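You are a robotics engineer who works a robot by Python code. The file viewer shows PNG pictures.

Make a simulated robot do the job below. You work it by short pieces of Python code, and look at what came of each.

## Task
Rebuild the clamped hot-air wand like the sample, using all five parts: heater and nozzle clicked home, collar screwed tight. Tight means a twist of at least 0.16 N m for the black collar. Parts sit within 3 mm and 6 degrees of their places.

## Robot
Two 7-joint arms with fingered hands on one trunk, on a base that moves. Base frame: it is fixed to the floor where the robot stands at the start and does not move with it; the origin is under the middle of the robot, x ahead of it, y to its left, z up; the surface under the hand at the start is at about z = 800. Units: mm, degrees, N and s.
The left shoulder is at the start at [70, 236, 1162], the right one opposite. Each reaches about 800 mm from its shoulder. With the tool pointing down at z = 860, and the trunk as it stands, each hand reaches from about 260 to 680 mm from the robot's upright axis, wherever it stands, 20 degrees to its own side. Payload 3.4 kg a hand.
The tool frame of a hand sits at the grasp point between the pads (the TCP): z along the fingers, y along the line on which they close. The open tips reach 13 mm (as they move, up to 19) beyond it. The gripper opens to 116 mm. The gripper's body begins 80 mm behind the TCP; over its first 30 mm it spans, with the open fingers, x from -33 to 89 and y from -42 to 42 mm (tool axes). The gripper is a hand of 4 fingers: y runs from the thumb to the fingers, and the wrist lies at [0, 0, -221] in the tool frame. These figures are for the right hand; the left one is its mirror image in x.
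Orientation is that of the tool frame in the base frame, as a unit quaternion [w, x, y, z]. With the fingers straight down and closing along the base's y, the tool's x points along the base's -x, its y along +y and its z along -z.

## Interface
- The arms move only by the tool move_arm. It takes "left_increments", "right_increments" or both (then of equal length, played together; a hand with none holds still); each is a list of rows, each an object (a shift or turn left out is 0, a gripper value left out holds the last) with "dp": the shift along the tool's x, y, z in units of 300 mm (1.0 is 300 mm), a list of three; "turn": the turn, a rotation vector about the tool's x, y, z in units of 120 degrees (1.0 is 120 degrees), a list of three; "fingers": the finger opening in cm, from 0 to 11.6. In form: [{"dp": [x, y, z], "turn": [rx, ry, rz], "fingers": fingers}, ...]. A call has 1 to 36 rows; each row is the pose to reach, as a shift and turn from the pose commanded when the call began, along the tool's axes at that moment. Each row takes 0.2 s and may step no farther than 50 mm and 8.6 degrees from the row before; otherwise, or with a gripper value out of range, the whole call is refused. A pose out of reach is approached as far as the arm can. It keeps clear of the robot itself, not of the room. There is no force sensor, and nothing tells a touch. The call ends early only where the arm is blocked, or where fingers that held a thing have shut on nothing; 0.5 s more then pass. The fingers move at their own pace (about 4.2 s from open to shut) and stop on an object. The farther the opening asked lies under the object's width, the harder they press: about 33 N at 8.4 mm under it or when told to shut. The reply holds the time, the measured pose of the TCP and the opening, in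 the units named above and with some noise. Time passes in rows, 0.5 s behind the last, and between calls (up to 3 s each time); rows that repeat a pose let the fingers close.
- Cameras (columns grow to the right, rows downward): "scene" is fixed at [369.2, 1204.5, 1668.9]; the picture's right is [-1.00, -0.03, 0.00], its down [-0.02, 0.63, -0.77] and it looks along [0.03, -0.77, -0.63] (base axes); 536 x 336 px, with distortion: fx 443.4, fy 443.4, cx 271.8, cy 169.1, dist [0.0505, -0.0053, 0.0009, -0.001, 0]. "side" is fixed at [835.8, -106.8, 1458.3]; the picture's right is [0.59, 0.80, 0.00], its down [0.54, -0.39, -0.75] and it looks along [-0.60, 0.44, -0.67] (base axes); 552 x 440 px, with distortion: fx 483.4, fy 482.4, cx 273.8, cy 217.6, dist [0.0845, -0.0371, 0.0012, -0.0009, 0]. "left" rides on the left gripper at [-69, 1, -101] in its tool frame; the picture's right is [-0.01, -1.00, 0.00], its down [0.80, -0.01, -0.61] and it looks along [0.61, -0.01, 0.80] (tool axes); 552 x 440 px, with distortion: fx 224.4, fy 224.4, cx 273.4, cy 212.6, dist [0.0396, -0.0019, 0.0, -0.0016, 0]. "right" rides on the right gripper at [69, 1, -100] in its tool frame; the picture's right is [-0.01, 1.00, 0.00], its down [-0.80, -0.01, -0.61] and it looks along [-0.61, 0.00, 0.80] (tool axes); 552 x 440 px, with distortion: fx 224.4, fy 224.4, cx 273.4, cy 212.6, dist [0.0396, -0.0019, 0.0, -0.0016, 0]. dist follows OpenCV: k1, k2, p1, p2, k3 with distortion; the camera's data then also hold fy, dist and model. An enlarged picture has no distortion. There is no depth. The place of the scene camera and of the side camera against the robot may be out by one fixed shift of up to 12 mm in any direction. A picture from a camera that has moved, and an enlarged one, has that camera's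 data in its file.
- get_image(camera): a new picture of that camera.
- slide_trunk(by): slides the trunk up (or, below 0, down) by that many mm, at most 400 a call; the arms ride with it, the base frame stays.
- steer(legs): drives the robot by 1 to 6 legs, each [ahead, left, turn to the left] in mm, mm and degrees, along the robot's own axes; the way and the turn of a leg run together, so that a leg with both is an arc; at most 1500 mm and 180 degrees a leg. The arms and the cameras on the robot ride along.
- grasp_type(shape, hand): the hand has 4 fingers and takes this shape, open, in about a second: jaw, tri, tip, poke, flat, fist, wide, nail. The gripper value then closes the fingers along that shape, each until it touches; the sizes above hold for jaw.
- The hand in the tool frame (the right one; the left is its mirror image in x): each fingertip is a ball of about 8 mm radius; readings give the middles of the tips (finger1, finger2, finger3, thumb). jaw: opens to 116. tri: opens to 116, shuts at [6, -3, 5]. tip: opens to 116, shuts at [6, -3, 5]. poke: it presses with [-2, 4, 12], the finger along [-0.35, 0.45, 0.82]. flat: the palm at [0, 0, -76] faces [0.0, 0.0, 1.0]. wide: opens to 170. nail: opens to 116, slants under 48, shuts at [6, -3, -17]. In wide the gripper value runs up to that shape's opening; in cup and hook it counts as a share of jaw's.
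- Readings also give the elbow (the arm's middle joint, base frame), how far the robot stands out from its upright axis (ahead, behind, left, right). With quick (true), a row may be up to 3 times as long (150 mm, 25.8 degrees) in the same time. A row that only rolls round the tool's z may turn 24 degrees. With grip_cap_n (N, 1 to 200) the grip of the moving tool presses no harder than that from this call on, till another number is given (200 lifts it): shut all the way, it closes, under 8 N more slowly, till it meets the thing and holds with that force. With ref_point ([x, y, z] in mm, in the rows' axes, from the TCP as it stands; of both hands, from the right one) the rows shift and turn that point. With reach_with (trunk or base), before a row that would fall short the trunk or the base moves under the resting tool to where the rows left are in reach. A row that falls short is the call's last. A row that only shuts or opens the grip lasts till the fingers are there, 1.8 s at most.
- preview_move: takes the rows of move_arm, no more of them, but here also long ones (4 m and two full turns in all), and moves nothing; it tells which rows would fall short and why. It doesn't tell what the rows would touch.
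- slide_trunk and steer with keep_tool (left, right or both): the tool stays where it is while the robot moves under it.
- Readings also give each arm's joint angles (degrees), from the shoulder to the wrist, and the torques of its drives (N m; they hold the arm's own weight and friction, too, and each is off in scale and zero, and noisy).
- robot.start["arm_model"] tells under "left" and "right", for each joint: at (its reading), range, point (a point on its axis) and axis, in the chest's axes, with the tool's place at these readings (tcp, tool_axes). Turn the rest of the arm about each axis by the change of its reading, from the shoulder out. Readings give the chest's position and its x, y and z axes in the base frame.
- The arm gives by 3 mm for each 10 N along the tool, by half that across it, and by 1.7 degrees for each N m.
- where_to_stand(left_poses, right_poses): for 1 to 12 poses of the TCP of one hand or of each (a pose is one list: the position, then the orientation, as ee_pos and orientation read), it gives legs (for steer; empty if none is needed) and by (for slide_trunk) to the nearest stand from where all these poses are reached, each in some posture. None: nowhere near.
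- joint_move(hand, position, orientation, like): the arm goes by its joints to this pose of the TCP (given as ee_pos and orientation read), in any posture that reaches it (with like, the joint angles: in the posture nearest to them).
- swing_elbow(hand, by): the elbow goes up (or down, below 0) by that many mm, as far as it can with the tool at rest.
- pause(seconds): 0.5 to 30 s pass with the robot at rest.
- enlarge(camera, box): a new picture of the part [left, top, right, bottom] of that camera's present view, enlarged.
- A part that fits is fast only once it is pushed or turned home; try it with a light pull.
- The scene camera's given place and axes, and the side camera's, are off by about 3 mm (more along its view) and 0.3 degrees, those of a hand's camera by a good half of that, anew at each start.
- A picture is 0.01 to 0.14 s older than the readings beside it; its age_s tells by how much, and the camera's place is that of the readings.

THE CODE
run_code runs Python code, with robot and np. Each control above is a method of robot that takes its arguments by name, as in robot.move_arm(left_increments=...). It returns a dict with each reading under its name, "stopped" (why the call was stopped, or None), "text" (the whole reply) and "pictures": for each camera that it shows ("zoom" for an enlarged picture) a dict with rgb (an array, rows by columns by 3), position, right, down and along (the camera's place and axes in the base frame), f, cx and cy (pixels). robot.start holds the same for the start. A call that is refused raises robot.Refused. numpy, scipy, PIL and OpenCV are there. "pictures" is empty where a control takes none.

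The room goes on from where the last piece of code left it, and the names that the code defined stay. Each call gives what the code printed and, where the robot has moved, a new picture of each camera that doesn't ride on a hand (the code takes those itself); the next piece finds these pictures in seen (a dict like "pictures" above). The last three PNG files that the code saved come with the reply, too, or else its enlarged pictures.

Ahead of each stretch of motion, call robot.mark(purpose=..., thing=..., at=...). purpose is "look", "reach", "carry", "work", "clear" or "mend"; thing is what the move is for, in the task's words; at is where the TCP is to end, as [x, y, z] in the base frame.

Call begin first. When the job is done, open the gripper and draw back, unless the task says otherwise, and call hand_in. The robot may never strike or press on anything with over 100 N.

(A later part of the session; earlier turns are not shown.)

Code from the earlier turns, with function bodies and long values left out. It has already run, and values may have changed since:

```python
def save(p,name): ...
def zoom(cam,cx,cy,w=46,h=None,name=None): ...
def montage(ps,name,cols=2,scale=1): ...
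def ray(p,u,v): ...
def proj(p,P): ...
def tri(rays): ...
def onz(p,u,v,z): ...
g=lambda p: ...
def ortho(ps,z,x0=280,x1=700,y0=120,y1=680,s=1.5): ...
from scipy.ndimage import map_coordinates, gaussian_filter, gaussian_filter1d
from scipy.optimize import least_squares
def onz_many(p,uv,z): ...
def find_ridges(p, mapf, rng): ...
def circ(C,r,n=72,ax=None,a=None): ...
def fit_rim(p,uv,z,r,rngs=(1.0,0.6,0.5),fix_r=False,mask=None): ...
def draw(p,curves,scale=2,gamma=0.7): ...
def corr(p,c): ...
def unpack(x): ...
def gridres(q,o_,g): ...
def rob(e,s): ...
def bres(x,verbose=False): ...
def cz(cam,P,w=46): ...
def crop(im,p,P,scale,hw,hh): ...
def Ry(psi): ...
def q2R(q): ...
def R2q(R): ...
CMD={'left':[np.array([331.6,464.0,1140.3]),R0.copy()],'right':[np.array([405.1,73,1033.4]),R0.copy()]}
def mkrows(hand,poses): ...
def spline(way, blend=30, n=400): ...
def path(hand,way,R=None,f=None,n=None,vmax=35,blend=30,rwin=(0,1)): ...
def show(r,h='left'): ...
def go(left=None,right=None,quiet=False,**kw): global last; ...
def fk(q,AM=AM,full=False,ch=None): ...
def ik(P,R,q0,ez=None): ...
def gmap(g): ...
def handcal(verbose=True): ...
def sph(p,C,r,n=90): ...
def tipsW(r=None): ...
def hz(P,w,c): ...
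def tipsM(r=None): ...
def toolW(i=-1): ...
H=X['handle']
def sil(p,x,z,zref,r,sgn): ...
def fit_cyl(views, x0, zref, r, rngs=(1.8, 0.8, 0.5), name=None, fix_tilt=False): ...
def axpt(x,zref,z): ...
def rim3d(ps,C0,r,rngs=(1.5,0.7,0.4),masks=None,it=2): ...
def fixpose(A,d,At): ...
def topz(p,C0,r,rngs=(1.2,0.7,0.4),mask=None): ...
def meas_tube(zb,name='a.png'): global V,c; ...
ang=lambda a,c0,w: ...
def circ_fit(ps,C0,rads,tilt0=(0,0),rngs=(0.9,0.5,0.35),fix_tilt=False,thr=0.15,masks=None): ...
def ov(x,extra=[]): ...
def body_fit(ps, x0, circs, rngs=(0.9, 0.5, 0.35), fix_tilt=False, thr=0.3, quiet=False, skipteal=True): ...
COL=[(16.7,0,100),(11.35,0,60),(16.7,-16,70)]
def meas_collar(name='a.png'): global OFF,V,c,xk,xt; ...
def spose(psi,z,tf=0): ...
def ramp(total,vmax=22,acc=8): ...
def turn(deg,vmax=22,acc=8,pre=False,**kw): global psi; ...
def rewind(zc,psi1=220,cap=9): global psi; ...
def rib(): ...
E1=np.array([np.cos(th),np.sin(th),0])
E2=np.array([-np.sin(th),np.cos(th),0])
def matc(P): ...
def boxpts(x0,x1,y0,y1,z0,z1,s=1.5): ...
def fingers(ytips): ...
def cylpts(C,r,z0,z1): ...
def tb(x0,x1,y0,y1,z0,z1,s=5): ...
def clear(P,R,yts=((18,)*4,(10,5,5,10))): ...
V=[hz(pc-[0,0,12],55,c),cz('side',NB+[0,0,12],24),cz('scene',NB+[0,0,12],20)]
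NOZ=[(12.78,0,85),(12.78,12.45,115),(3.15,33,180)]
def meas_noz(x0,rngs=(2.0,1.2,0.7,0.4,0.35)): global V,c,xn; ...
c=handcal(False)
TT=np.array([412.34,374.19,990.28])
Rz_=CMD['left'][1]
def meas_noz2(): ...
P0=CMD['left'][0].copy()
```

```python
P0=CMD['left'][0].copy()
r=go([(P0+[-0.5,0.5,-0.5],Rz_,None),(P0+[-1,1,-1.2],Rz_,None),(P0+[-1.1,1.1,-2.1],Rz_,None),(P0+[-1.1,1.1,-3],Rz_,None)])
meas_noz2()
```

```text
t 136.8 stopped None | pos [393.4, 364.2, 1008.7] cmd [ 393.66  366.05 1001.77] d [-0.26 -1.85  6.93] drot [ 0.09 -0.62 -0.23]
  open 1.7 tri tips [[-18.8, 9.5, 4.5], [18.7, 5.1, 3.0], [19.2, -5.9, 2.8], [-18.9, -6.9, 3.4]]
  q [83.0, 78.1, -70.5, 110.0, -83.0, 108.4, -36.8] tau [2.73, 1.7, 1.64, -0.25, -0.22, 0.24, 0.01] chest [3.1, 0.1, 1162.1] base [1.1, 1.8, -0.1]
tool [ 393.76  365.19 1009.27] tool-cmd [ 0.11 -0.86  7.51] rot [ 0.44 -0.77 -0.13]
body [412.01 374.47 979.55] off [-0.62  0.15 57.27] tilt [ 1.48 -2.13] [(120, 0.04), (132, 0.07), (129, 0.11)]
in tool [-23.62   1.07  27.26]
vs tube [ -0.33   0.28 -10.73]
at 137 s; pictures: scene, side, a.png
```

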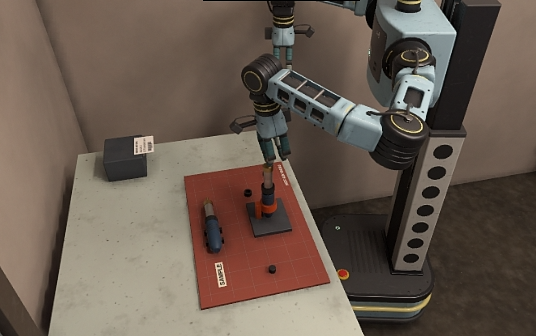

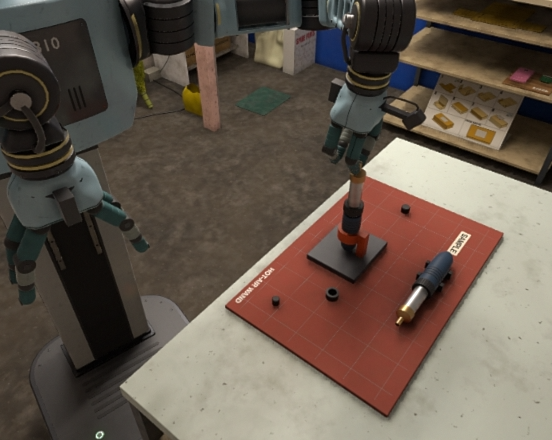

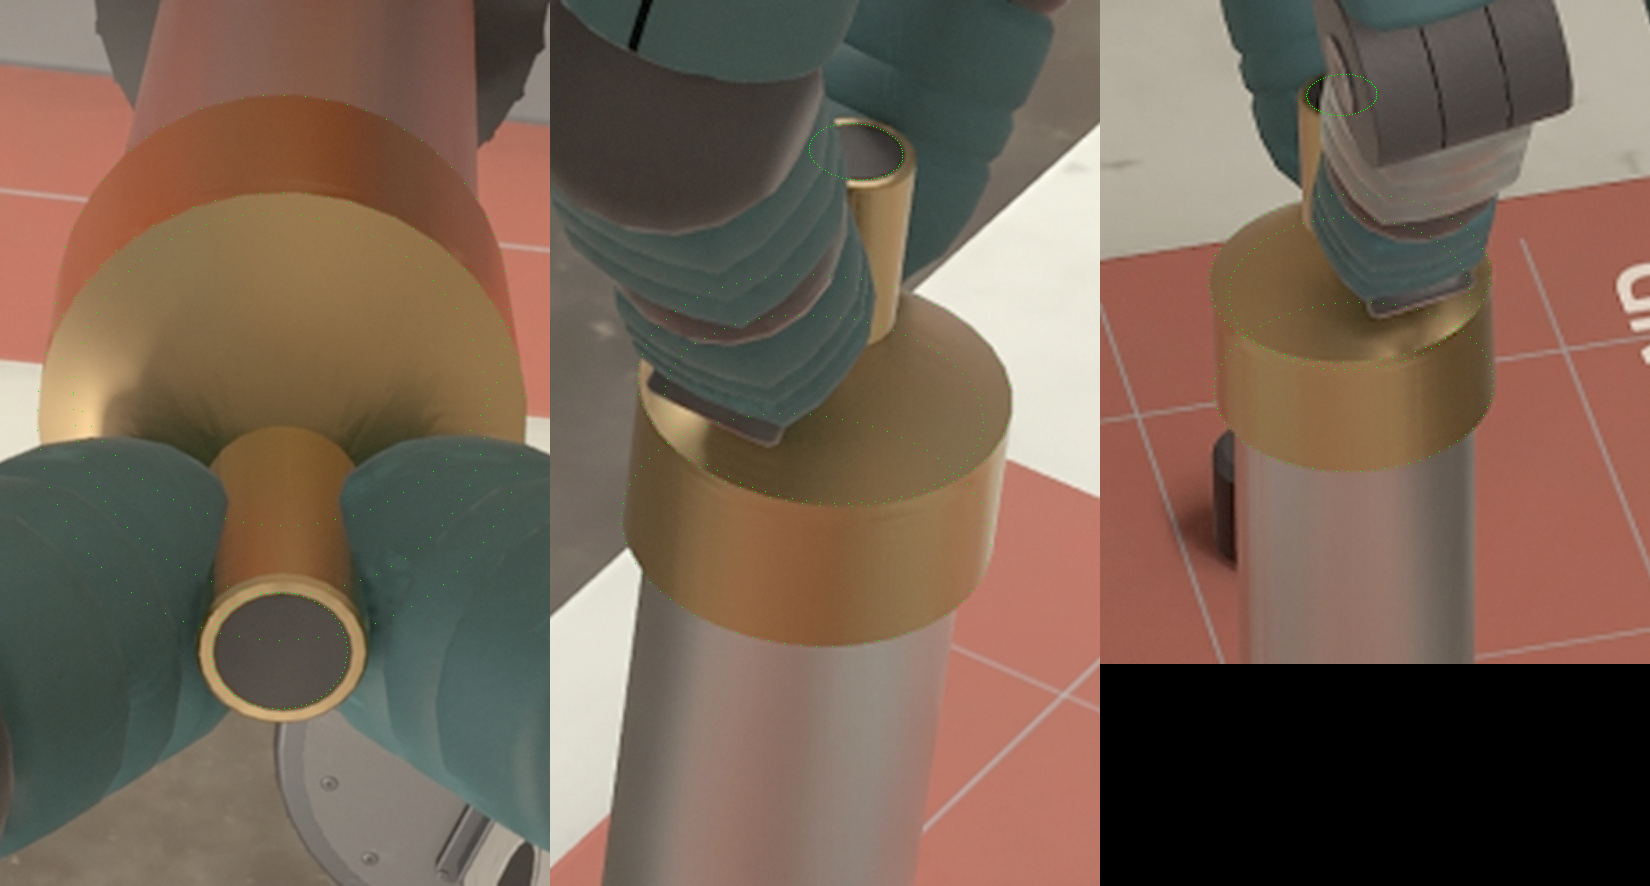

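```python
xt2=fit_cyl([(hz(H+[0,0,40],50,c),935,968),(cz('side',H+[0,0,35],26),935,972),(cz('scene',H+[0,0,35],22),935,972)],TT[:2],990.3,10.97,rngs=(1,0.6,0.5))
S0=np.array([H[0],H[1],0])+149*E1+np.array([0,0,828.])
sa=cz('side',S0-40*E2,36);sb=cz('scene',S0-40*E2,28)
def ringS(y,r,o=(149,828)):
    C=np.array([H[0],H[1],0])+o[0]*E1+np.array([0,0,o[1]])+y*E2
    return np.array([C+r*(np.cos(t)*E1+np.sin(t)*np.array([0,0,1])) for t in np.linspace(0,6.28,90)])
montage([draw(p,[],1.6,0.65) for p in (sa,sb)],'a.png',2)
```

```text
axis at z=990.3 [412.15 374.43] off [-0.48  0.11] tilt deg [-0.1   0.18] r 11.01 [(50, 0.05), (50, 0.06), (50, 0.06)]
at 137 s; pictures: a.png
```

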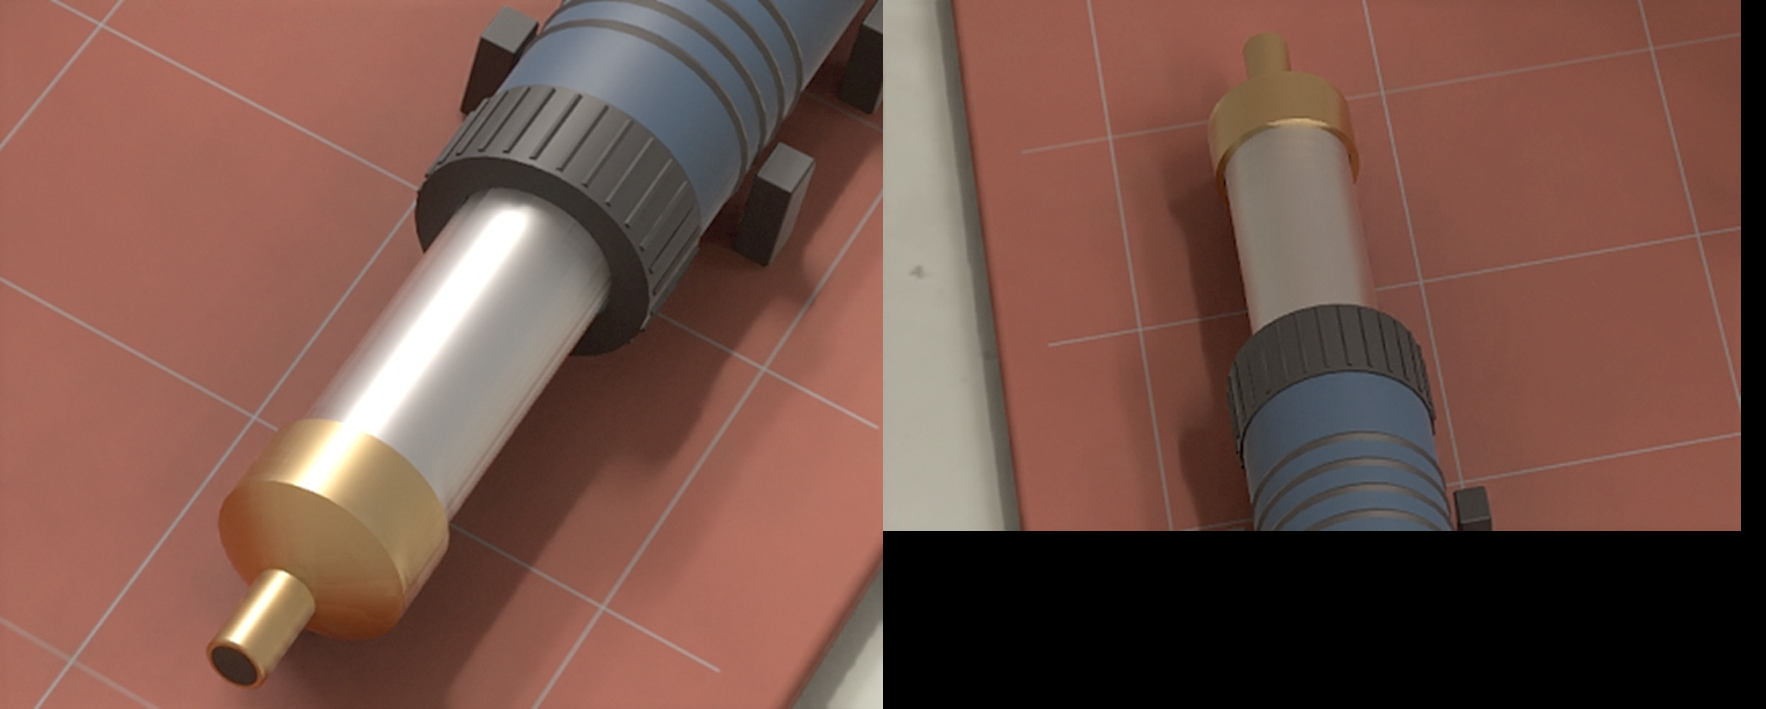

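```python
def un(q,off=0):return ((q[0]-off+0.5)/1.6-0.5,(q[1]+0.5)/1.6-0.5)
obsS={'colfront':(16.7,[(sa,un(q)) for q in [(415,207),(440,166),(490,156),(540,167),(600,208),(640,262),(648,305),(625,345),(590,355)]]+[(sb,un(q,883)) for q in [(1335,305),(1280,315),(1395,320)]]),
'colback':(16.7,[(sa,un(q)) for q in [(530,86),(585,96),(640,130),(685,185)]]+[(sb,un(q,883)) for q in [(1335,369),(1290,380),(1390,379)]]),
'nozbot':(12.78,[(sa,un(q)) for q in [(320,420),(360,430),(410,463),(440,505)]]+[(sb,un(q,883)) for q in [(1290,118),(1245,130),(1335,130)]]),
'nozsh':(12.78,[(sa,un(q)) for q in [(275,480),(325,494),(375,533),(403,580),(219,520),(360,640)]]),
'tip':(0,[(sa,un((235.5,664)))])}
def fS(x):
    e=[]
    for i,(k,(rr,ob)) in enumerate(obsS.items()):
        C=np.array([H[0],H[1],0])+x[0]*E1+np.array([0,0,x[1]])+x[2+i]*E2
        for p,q in ob:
            o,d=ray(p,*q);Q=o+d*((C-o)@E2)/(d@E2)
            e+= [np.linalg.norm(Q-C)-rr] if rr else list(Q-C)
    return np.array(e)
s=least_squares(fS,[149,828,-10,6,-60,-72,-93]);print(s.x,np.std(s.fun))
print('collar front to nozzle bottom',s.x[2]-s.x[4],'to tip',s.x[2]-s.x[6],' mine',xn[2]-928.3,xn[2]+33-928.3)
```

```text
[150.12 825.95 -15.88  -0.45 -67.   -79.02 -99.57] 0.2902264679163011
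collar front to nozzle bottom 51.12065130011815 to tip 83.69123667984042  mine 51.245999101993334 84.24599910199333
at 137 s; pictures: none, as the robot has not moved
```

```python
robot.mark(purpose='work',thing='nozzle',at=[394.3,365.0,1009.8])
r=go([((393.9,365.7,1004.3),Rz_,None),((394.2,365.2,1006.8),Rz_,None),((394.3,365.0,1008.6),Rz_,None),((394.3,365.0,1009.8),Rz_,None)])
meas_noz2()
```

```text
t 137.8 stopped None | pos [395.6, 366.7, 1009.5] cmd [ 394.3  365.  1009.8] d [ 1.3  1.7 -0.3] drot [ 0.05 -0.28  0.02]
  open 1.7 tri tips [[-18.8, 9.5, 4.5], [18.7, 5.1, 3.0], [19.2, -5.9, 2.8], [-18.9, -6.9, 3.4]]
  q [83.2, 77.6, -70.3, 109.7, -82.7, 109.2, -36.6] tau [8.45, 0.46, 6.31, -0.64, 0.04, 0.07, 0.05] chest [3.0, 2.2, 1160.9] base [1.1, 1.8, -0.1]
tool [ 394.16  365.98 1010.34] tool-cmd [-0.14  0.98  0.54] rot [ 0.34 -0.19 -0.12]
body [412.42 375.13 979.65] off [-0.21  0.81 57.37] tilt [ 1.26 -1.75] [(122, 0.05), (131, 0.07), (130, 0.13)]
in tool [-23.99   0.85  27.98]
vs tube [  0.08   0.94 -10.63]
at 138 s; pictures: scene, side, a.png
```

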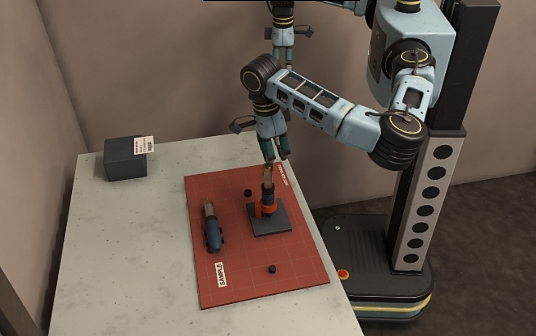

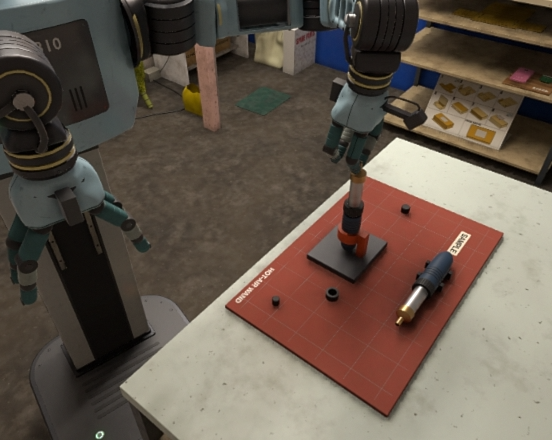

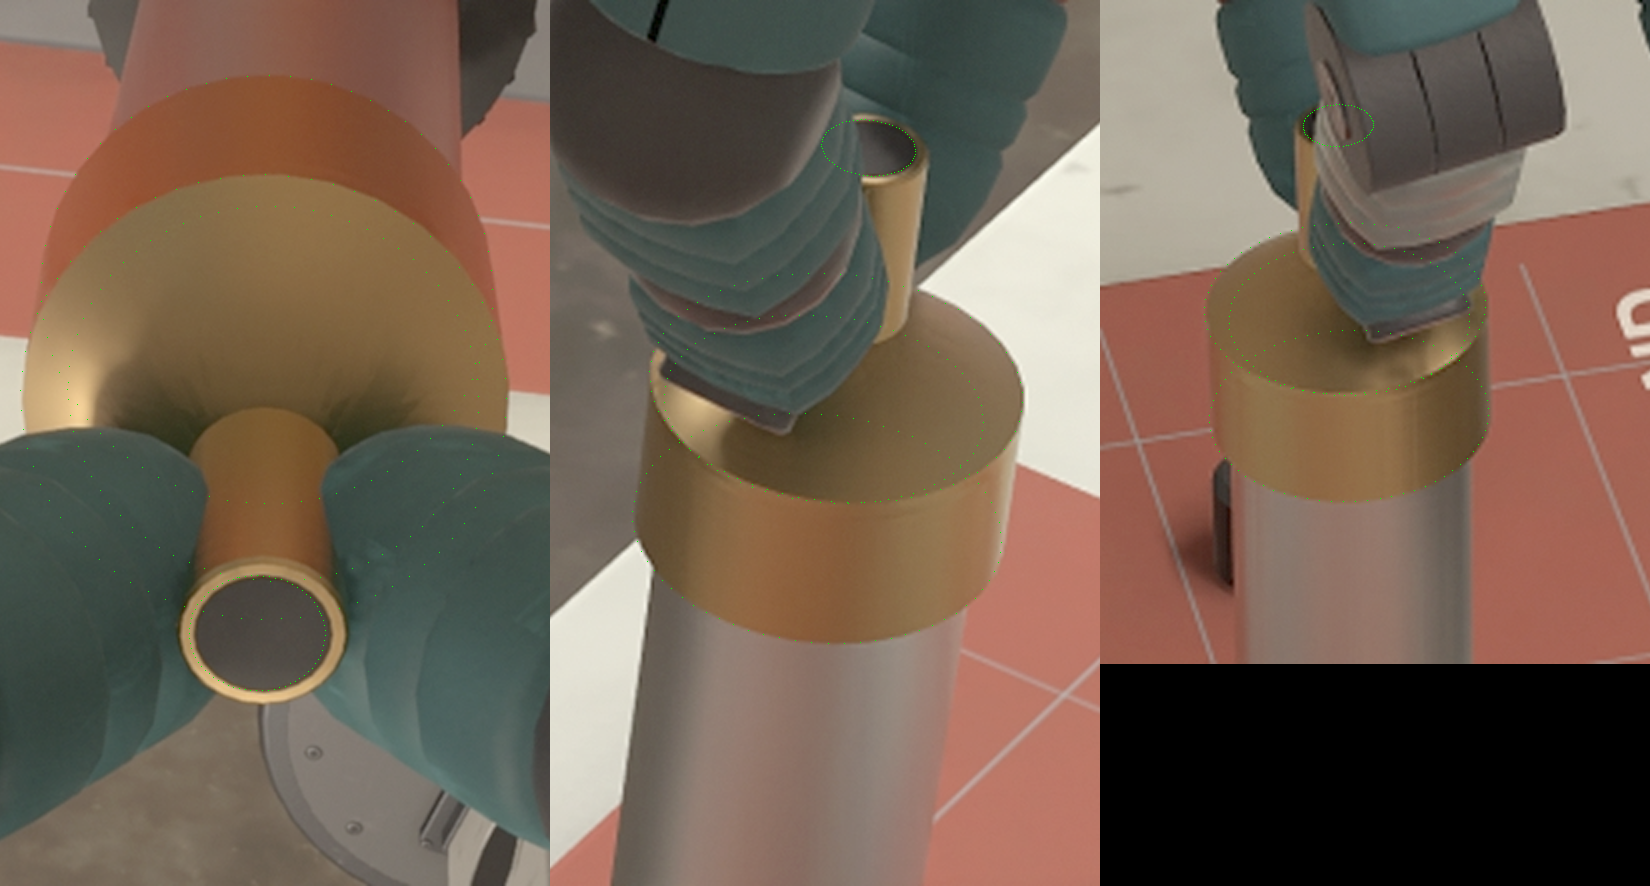

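```python
def tube_ax():
    global xt2
    xt2=fit_cyl([(hz(H+[0,0,40],50,c),935,968),(cz('side',H+[0,0,35],26),935,972),(cz('scene',H+[0,0,35],22),935,972)],TT[:2],979.6,10.97,rngs=(1.3,0.6,0.5))
    print('nozzle rel tube',xn[:2]-xt2[:2],np.degrees(xn[3:]-xt2[2:4]))
xn=body_fit(V,xn,NOZ,rngs=(0.4,0.3));tube_ax()
r=go([((394.2,364.8,1010.6),Rz_,None),((394.1,364.7,1011.3),Rz_,None)])
meas_noz2();xn=body_fit(V,xn,NOZ,rngs=(0.4,0.3));tube_ax()
```

```text
body [412.42 375.19 979.73] off [-0.21  0.87 57.45] tilt [ 1.51 -2.09] [(242, 0.06), (220, 0.06), (225, 0.14)]
axis at z=979.6 [412.48 375.11] off [-0.15  0.79] tilt deg [-0.01  0.23] r 11.01 [(50, 0.08), (50, 0.07), (50, 0.07)]
nozzle rel tube [-0.06  0.08] [ 1.53 -2.31]
t 138.6 stopped None | pos [393.4, 365.3, 1009.4] cmd [ 394.1  364.7 1011.3] d [-0.7  0.6 -1.9] drot [-0.03  0.17  0.03]
  open 1.6 tri tips [[-19.3, 9.9, 4.4], [18.7, 5.1, 3.0], [19.2, -5.9, 2.8], [-18.9, -6.9, 3.4]]
  q [83.2, 77.5, -70.2, 109.6, -82.4, 109.5, -36.5] tau [9.79, 0.26, 7.5, -0.23, 0.18, 0.1, 0.02] chest [3.5, 2.7, 1161.0] base [1.1, 1.8, -0.1]
tool [ 393.85  365.64 1011.1 ] tool-cmd [-0.25  0.94 -0.2 ] rot [ 0.28  0.01 -0.12]
body [412.17 374.86 979.75] off [-0.46  0.53 57.47] tilt [ 1.17 -1.45] [(123, 0.07), (133, 0.08), (129, 0.1)]
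in tool [-24.26   0.86  28.53]
vs tube [ -0.17   0.67 -10.53]
body [412.13 374.86 979.74] off [-0.49  0.53 57.47] tilt [ 1.31 -1.42] [(199, 0.12), (221, 0.06), (222, 0.1)]
axis at z=979.6 [412.4  374.82] off [-0.23  0.5 ] tilt deg [-0.04 -0.04] r 11.00 [(50, 0.07), (50, 0.08), (50, 0.07)]
nozzle rel tube [-0.27  0.04] [ 1.35 -1.38]
at 139 s; pictures: scene, side, a.png
```

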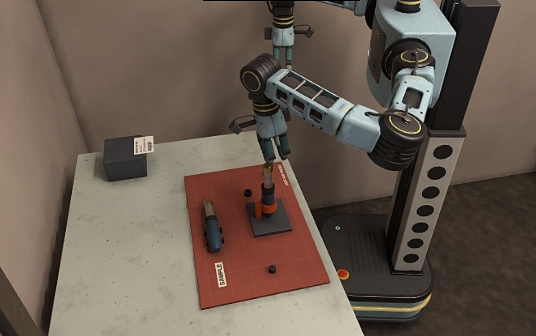

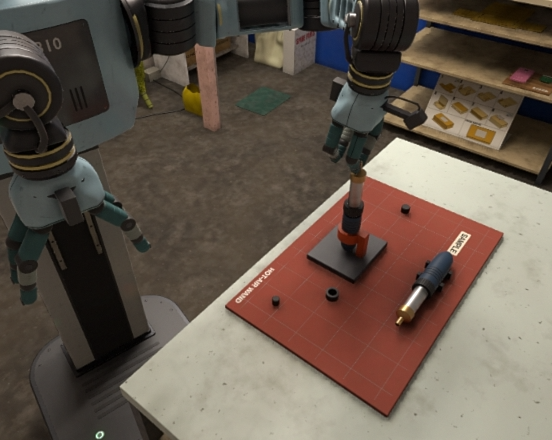

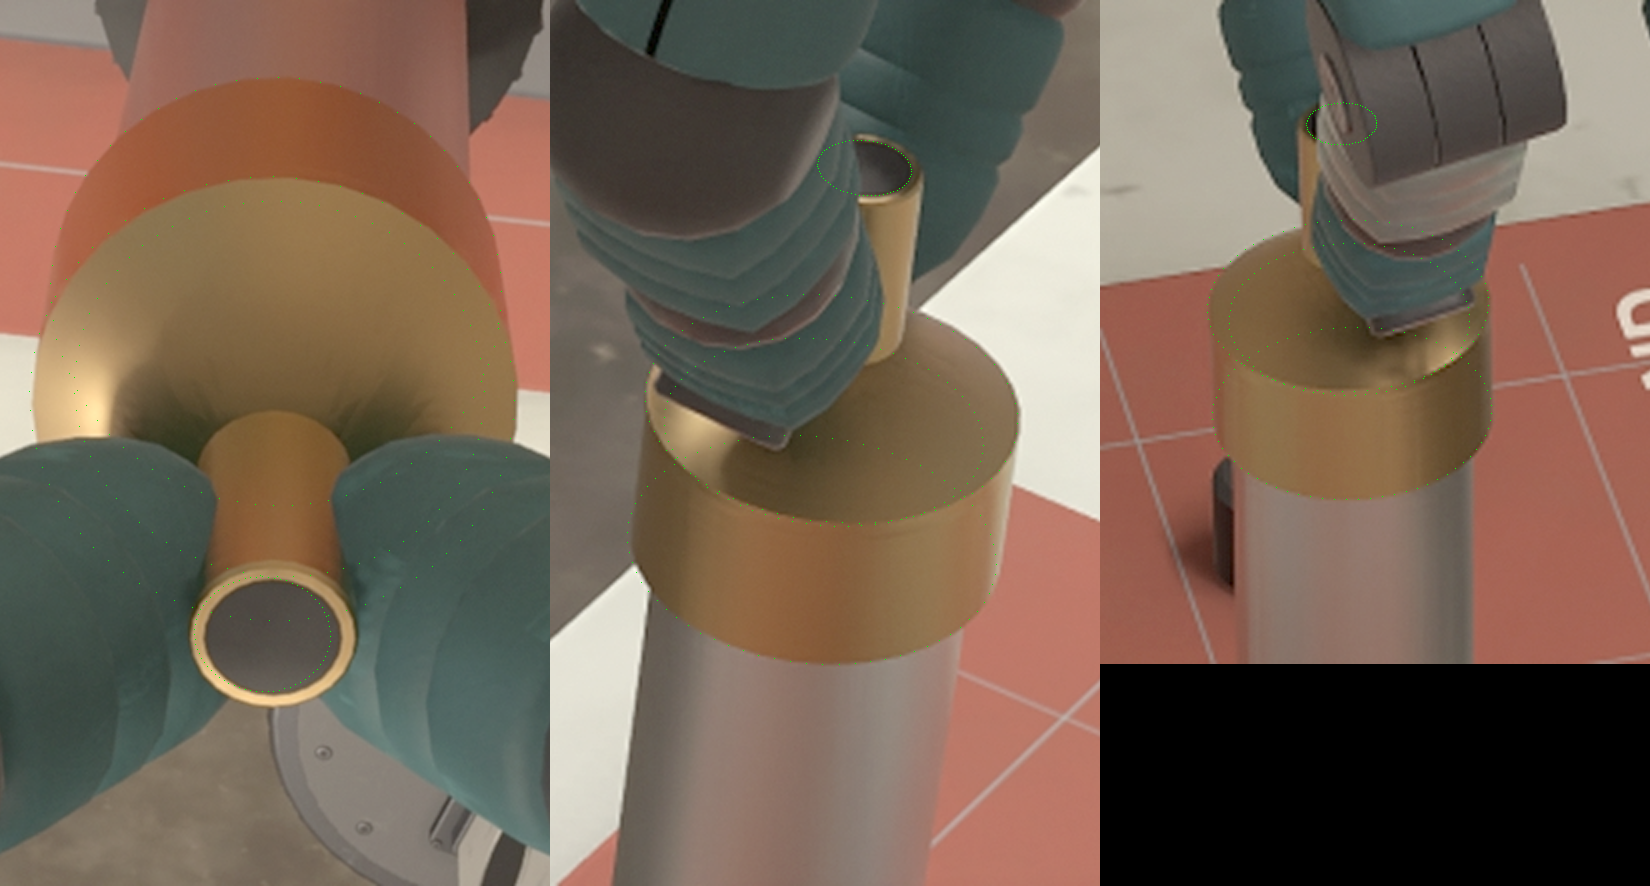

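```python
sv=CMD['left'];CMD['left']=[np.array([394.15,364.6,1008.3]),Rz_]
A=np.array([xn[0],xn[1],985.]);P,R=fixpose(A,[np.radians(1.4),np.radians(-2.0),1],A+[-0.1,0.1,0]);CMD['left']=sv;print(P)
robot.mark(purpose='work',thing='nozzle',at=(P-[0,0,8]).tolist())
L=path('left',[P],R=R,n=3)+[(P+[-0.06*dz,0.14*dz,-dz],R,None) for dz in (2,4,6,7.5,8.3)]
r=go(L);Pneu=P.copy();Rq=R.copy()
meas_noz2();xn=body_fit(V,xn,NOZ,rngs=(0.4,0.3));tube_ax()
```

```text
[ 393.48  365.51 1008.2 ]
t 140.7 stopped None | pos [392.6, 363.9, 1007.7] cmd [392.98 366.67 999.9 ] d [-0.38 -2.77  7.8 ] drot [ 0.19 -0.97 -0.09]
  open 2.2 tri tips [[-19.3, 9.9, 4.4], [18.7, 5.1, 3.0], [19.2, -5.9, 2.8], [-18.9, -6.9, 3.4]]
  q [82.2, 80.0, -69.8, 110.7, -82.0, 106.0, -38.1] tau [0.81, 0.25, -0.06, 0.12, 0.25, -0.23, -0.02] chest [0.9, 0.1, 1162.8] base [1.1, 1.8, -0.1]
tool [ 392.6   365.66 1008.49] tool-cmd [-0.38 -1.01  8.59] rot [ 0.39 -0.95 -0.09]
body [411.91 374.13 979.01] off [-0.72 -0.19 56.73] tilt [-0.16  0.05] [(121, 0.05), (134, 0.08), (129, 0.1)]
in tool [-23.93   1.22  27.19]
vs tube [ -0.43  -0.06 -11.27]
body [411.9  374.15 979.04] off [-0.73 -0.17 56.76] tilt [-0.01 -0.13] [(234, 0.09), (234, 0.09), (240, 0.12)]
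axis at z=979.6 [411.97 374.28] off [-0.65 -0.04] tilt deg [-0.12 -0.02] r 10.99 [(50, 0.05), (50, 0.05), (50, 0.05)]
nozzle rel tube [-0.08 -0.13] [ 0.11 -0.11]
at 141 s; pictures: scene, side, a.png
```

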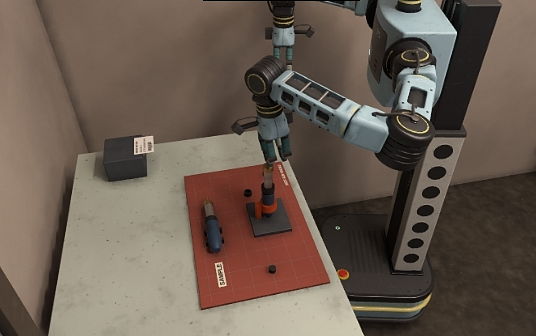

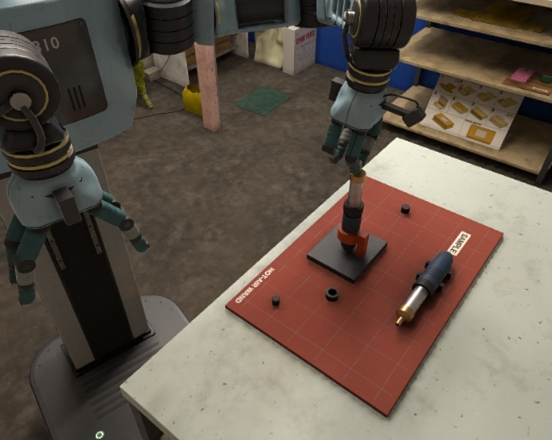

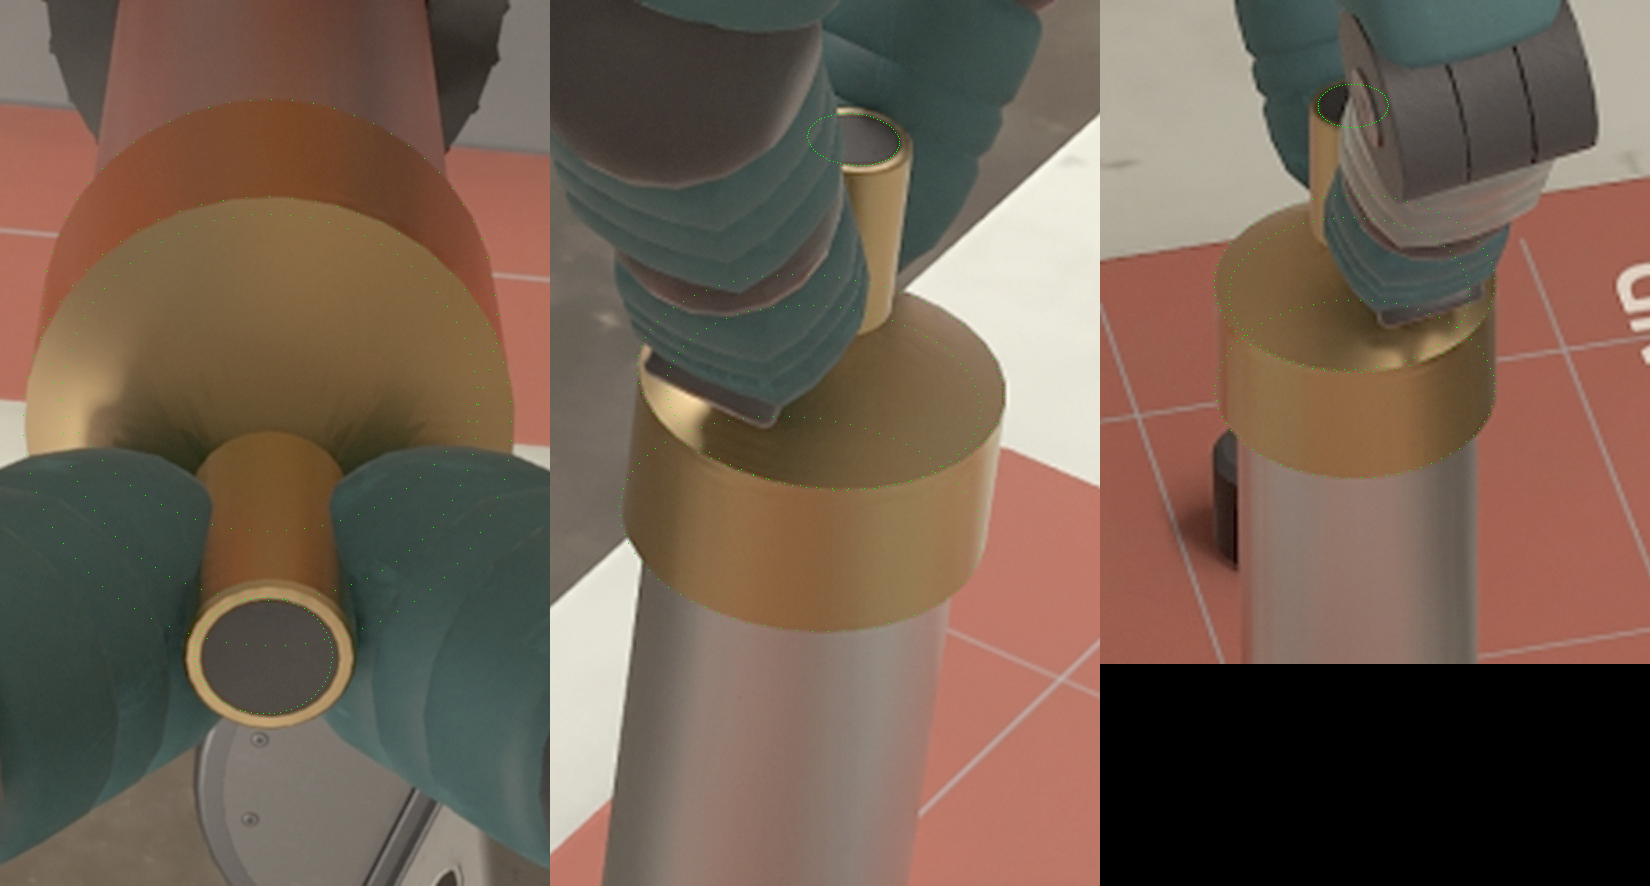

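```python
def sampC(x,y):return np.array([H[0],H[1],0])+x[0]*E1+np.array([0,0,x[1]])+y*E2
xs_=np.r_[s.x,16.7,16.7,12.78,12.78,3.15]
SV=[cz('side',sampC(xs_,-8),24),cz('side',sampC(xs_,-80),24),cz('scene',sampC(xs_,-8),20),cz('scene',sampC(xs_,-80),20)]
rad=lambda t:np.cos(t)*E1+np.sin(t)*np.array([0,0,1.])
spec=[(0,0,-10,150),(0,2,40,140),(1,0,20,110),(1,2,30,150),(2,1,10,110),(2,3,30,150),(3,1,-40,170),(3,3,30,150),(4,1,0,360)]
for rng in(0.8,0.5,0.35):
    E=[];ss=np.arange(-rng,rng,0.03)
    for i,k,t0,t1 in spec:
        p=SV[k];im=gaussian_filter(255*(p['rgb']/255.)**0.6,(0.6,0.6,0))
        for t in np.radians(np.arange(t0,t1,4)):
            q=proj(p,sampC(xs_,xs_[2+i])+(xs_[7+i]+ss)[:,None]*rad(t))
            pr=np.array([map_coordinates(im[...,c_],[q[:,1],q[:,0]],order=1,mode='nearest') for c_ in range(3)])
            gr=np.linalg.norm(gaussian_filter1d(pr,3,axis=1,order=1,mode='nearest'),axis=0);m=np.argmax(gr)
            if 2<m<len(ss)-3 and gr[m]>0.3:E.append((i,*ray(p,*q[m])))
    def f(x):
        e=[]
        for i,o,d in E:
            C=sampC(x,x[2+i]);e.append(np.linalg.norm(o+d*((C-o)@E2)/(d@E2)-C)-x[7+i])
        return np.r_[e,[(x[7]-x[8])*2]*20,[(x[9]-x[10])*2]*20]
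    so=least_squares(f,xs_,loss='cauchy',f_scale=0.15);xs_=so.x
print(xs_,np.median(abs(so.fun)),len(E));print('from collar front',xs_[2]-xs_[2:7])
montage([draw(p,[ringS(xs_[2+i],xs_[7+i],xs_[:2]) for i in range(5)],1.5,0.65) for p in SV],'a.png',2)
Vc=[cz('side',H,24),cz('scene',H,20)]
xk=body_fit(Vc,np.r_[H+[0,0,6],0,0],COL,fix_tilt=True);print('mine: collar top to nozzle bottom',xn[2]-xk[2])
```

```text
[149.99 825.98 -15.86   0.39 -66.82 -79.37 -99.9   16.56  16.53  12.82  12.82   3.18] 0.048056007421549474 335
from collar front [  0.   -16.25  50.95  63.51  84.04]
body [412.47 374.51 928.31] off [-0.16  0.19  6.03] tilt [ 0. -0.] [(153, 0.06), (144, 0.1)]
mine: collar top to nozzle bottom 50.72687831365897
at 141 s; pictures: a.png
```

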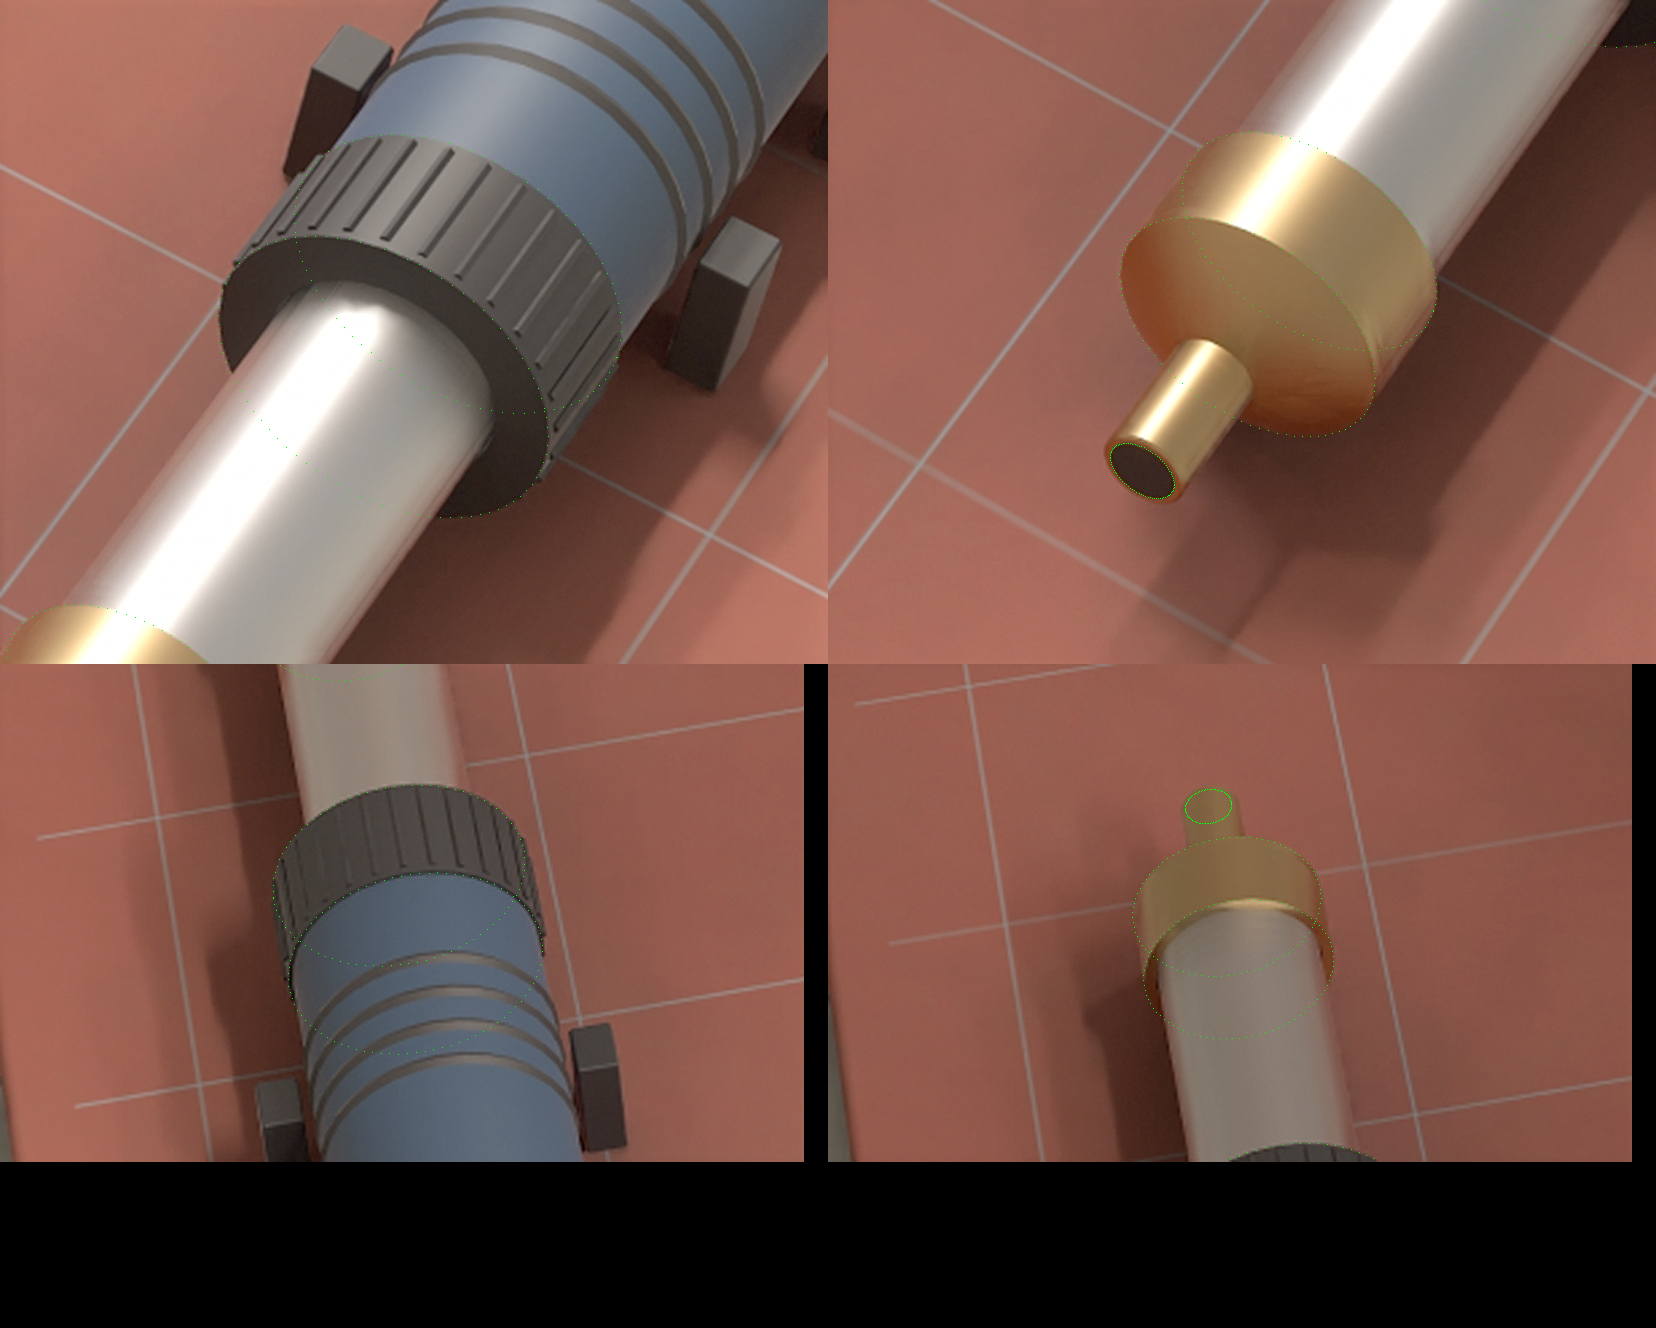

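```python
robot.mark(purpose='work',thing='nozzle',at=(Pneu+[0,0,1.8]).tolist())
r=go([(Pneu+[-0.3,0.6,-5],Rq,None),(Pneu+[-0.2,0.1,-2],Rq,None),(Pneu+[-0.2,-0.1,0.4],Rq,None),(Pneu+[-0.2,-0.2,1.8],Rq,None)])
meas_noz2();xn=body_fit(V,xn,NOZ,rngs=(0.4,0.3));tube_ax()
```

```text
t 141.8 stopped None | pos [393.5, 366.4, 1008.7] cmd [ 393.28  365.31 1010.  ] d [ 0.22  1.09 -1.3 ] drot [-0.12  0.15 -0.08]
  open 2.4 tri tips [[-19.3, 9.9, 4.4], [18.7, 5.1, 3.0], [19.2, -5.9, 2.8], [-18.9, -6.9, 3.4]]
  q [82.4, 79.6, -69.5, 110.4, -81.2, 107.1, -37.8] tau [8.85, 1.68, 7.06, -0.23, 0.08, 0.19, 0.05] chest [3.2, 1.6, 1161.7] base [1.1, 1.8, -0.1]
tool [ 392.61  365.75 1010.01] tool-cmd [-0.68  0.44  0.02] rot [ 0.13  0.04 -0.11]
body [411.85 374.16 979.3 ] off [-0.77 -0.16 57.03] tilt [-0.16  0.64] [(122, 0.08), (134, 0.08), (130, 0.07)]
in tool [-24.49   1.15  27.98]
vs tube [ -0.49  -0.03 -10.98]
body [411.83 374.19 979.34] off [-0.79 -0.13 57.07] tilt [0.   0.48] [(200, 0.1), (224, 0.06), (239, 0.09)]
axis at z=979.6 [412.05 374.29] off [-0.58 -0.03] tilt deg [-0.21  0.35] r 10.99 [(50, 0.03), (50, 0.04), (50, 0.04)]
nozzle rel tube [-0.21 -0.1 ] [0.22 0.13]
at 142 s; pictures: scene, side, a.png
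```

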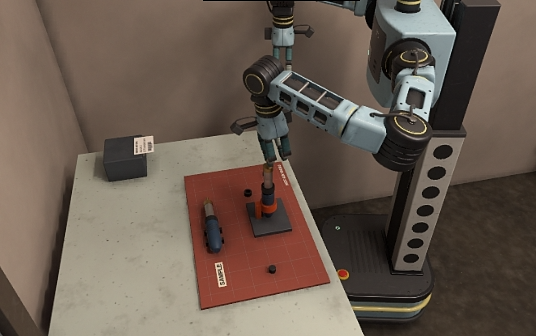

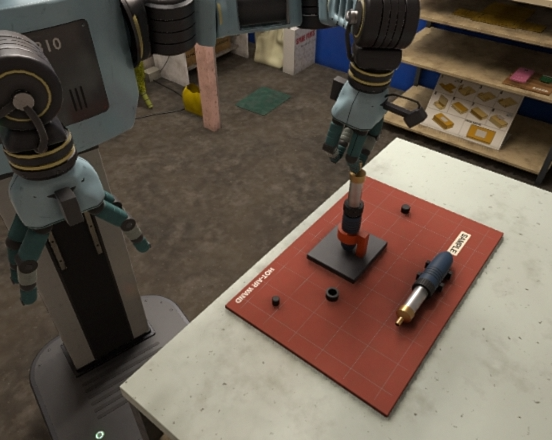

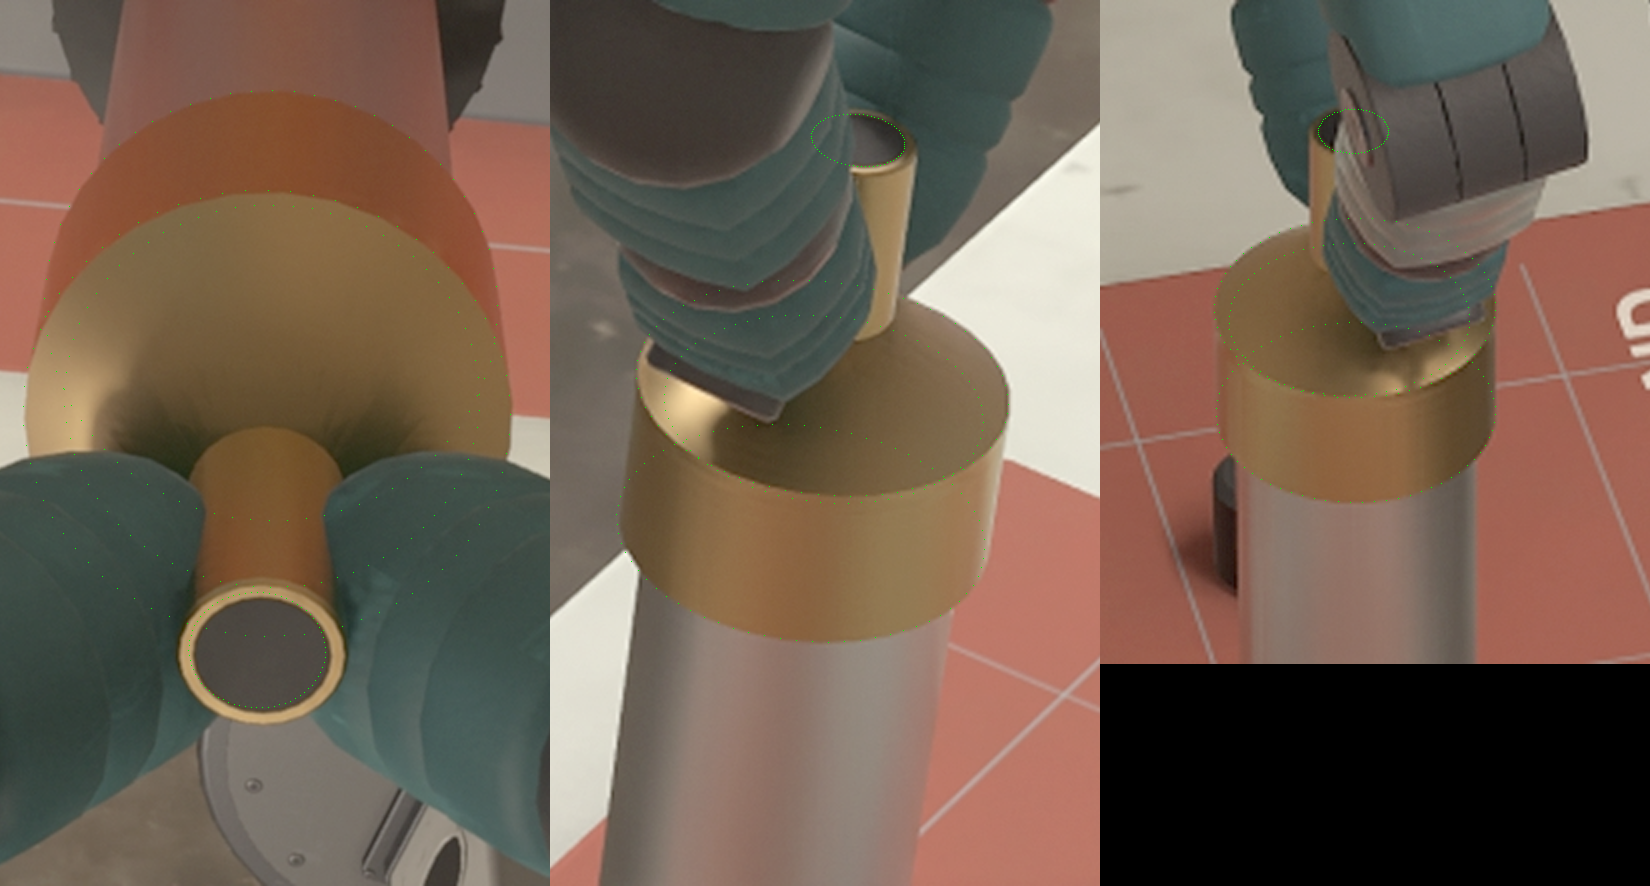

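```python
Pe=np.array([365.,385,1100])
robot.mark(purpose='clear',thing='nozzle',at=Pe.tolist())
P1=Pneu+[-0.2,-0.1,0.2]
r=go([(P1,Rq,None),(P1,Rq,30)])
if r['left_opening']>24:
    L=path('left',[P1+[0,0,45],Pe],R=Ry(15),f=116,n=12,blend=25)
    t=robot.preview_move(left_increments=mkrows('left',L))['text'];print(t)
    if t.startswith('every'): r=go(L)
V=[cz('side',H+[0,0,70],24),cz('scene',H+[0,0,70],20)]
xn=body_fit(V,xn,NOZ,rngs=(0.8,0.4,0.3))
xk=body_fit([cz('side',H,24),cz('scene',H,20)],np.r_[H+[0,0,6],0,0],COL,fix_tilt=True);print('collar top to nozzle bottom',xn[2]-xk[2])
xt2=fit_cyl([(cz('side',H+[0,0,35],26),935,972),(cz('scene',H+[0,0,35],22),935,972)],TT[:2],950,10.97,rngs=(1.3,0.6,0.5))
montage([cz('side',H+[0,0,0],60),cz('scene',H+[0,0,0],60),cz('side',H+[80,0,-80],130)],'a.png',3)
```

```text
t 143.3 stopped None | pos [393.6, 366.5, 1008.9] cmd [ 393.28  365.41 1008.4 ] d [0.32 1.09 0.5 ] drot [-0.22  0.13  0.04]
  open 28.3 tri tips [[-19.0, 22.4, 3.7], [18.5, 21.6, 5.1], [19.0, -23.3, 5.4], [-18.9, -22.9, 4.7]]
  q [82.4, 79.6, -69.5, 110.3, -81.3, 107.1, -37.8] tau [7.45, 1.21, 5.8, -0.37, 0.01, -0.02, 0.02] chest [2.8, 1.4, 1161.9] base [1.1, 1.8, -0.1]
every row is in reach
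left fingertips at the last pose, as now bent (base frame): [[377.0, 413.0, 1096.0], [340.0, 402.0, 1095.0], [352.0, 358.0, 1095.0], [389.0, 368.0, 1095.0]]
t 146.3 stopped None | pos [365.2, 384.7, 1099.2] cmd [ 365.  385. 1100.] d [ 0.2 -0.3 -0.8] drot [-0.26  0.2  -0.18]
  open 115.5 tri tips [[-18.9, 66.4, 5.3], [19.4, 66.1, 4.9], [18.1, -66.4, 4.4], [-18.9, -66.2, 4.6]]
  q [113.1, 84.7, -84.1, 113.5, -75.3, 115.4, -42.8] tau [5.91, -4.11, 5.42, -1.39, -0.02, -0.02, 0.01] chest [3.6, 0.8, 1161.3] base [1.1, 1.8, -0.1]
body [412.03 374.14 979.16] off [-0.6  -0.18 56.88] tilt [ 0.06 -0.1 ] [(253, 0.07), (250, 0.09)]
body [412.49 374.51 928.39] off [-0.13  0.19  6.12] tilt [ 0. -0.] [(152, 0.08), (144, 0.08)]
collar top to nozzle bottom 50.76302956744712
axis at z=950.0 [412.12 374.18] off [-0.51 -0.15] tilt deg [-0.03 -0.01] r 10.99 [(50, 0.02), (50, 0.02)]
at 146 s; pictures: scene, side, a.png
```

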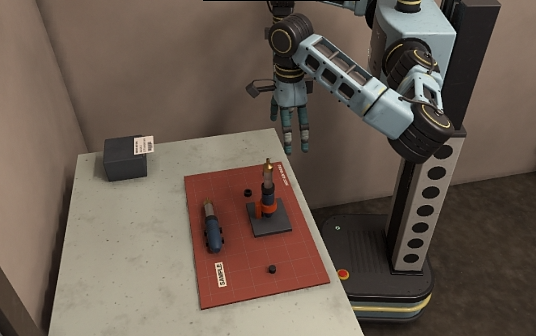

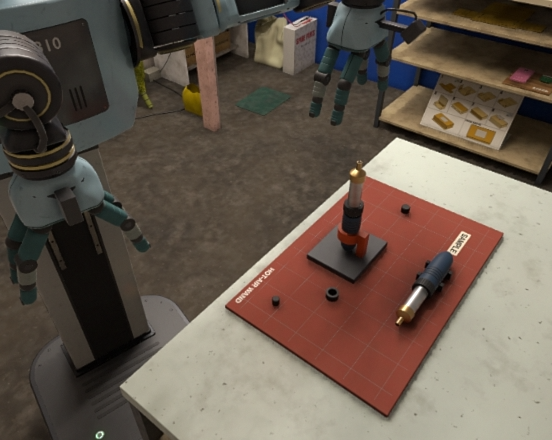

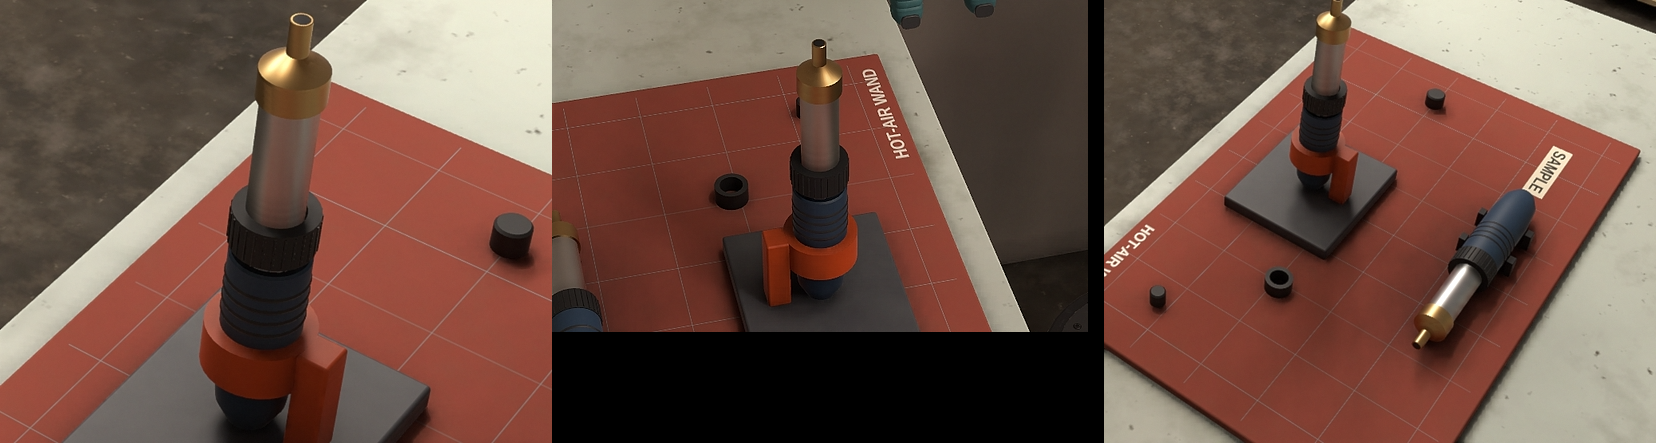

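Request:
hand_in()

```text
Handed in.
```

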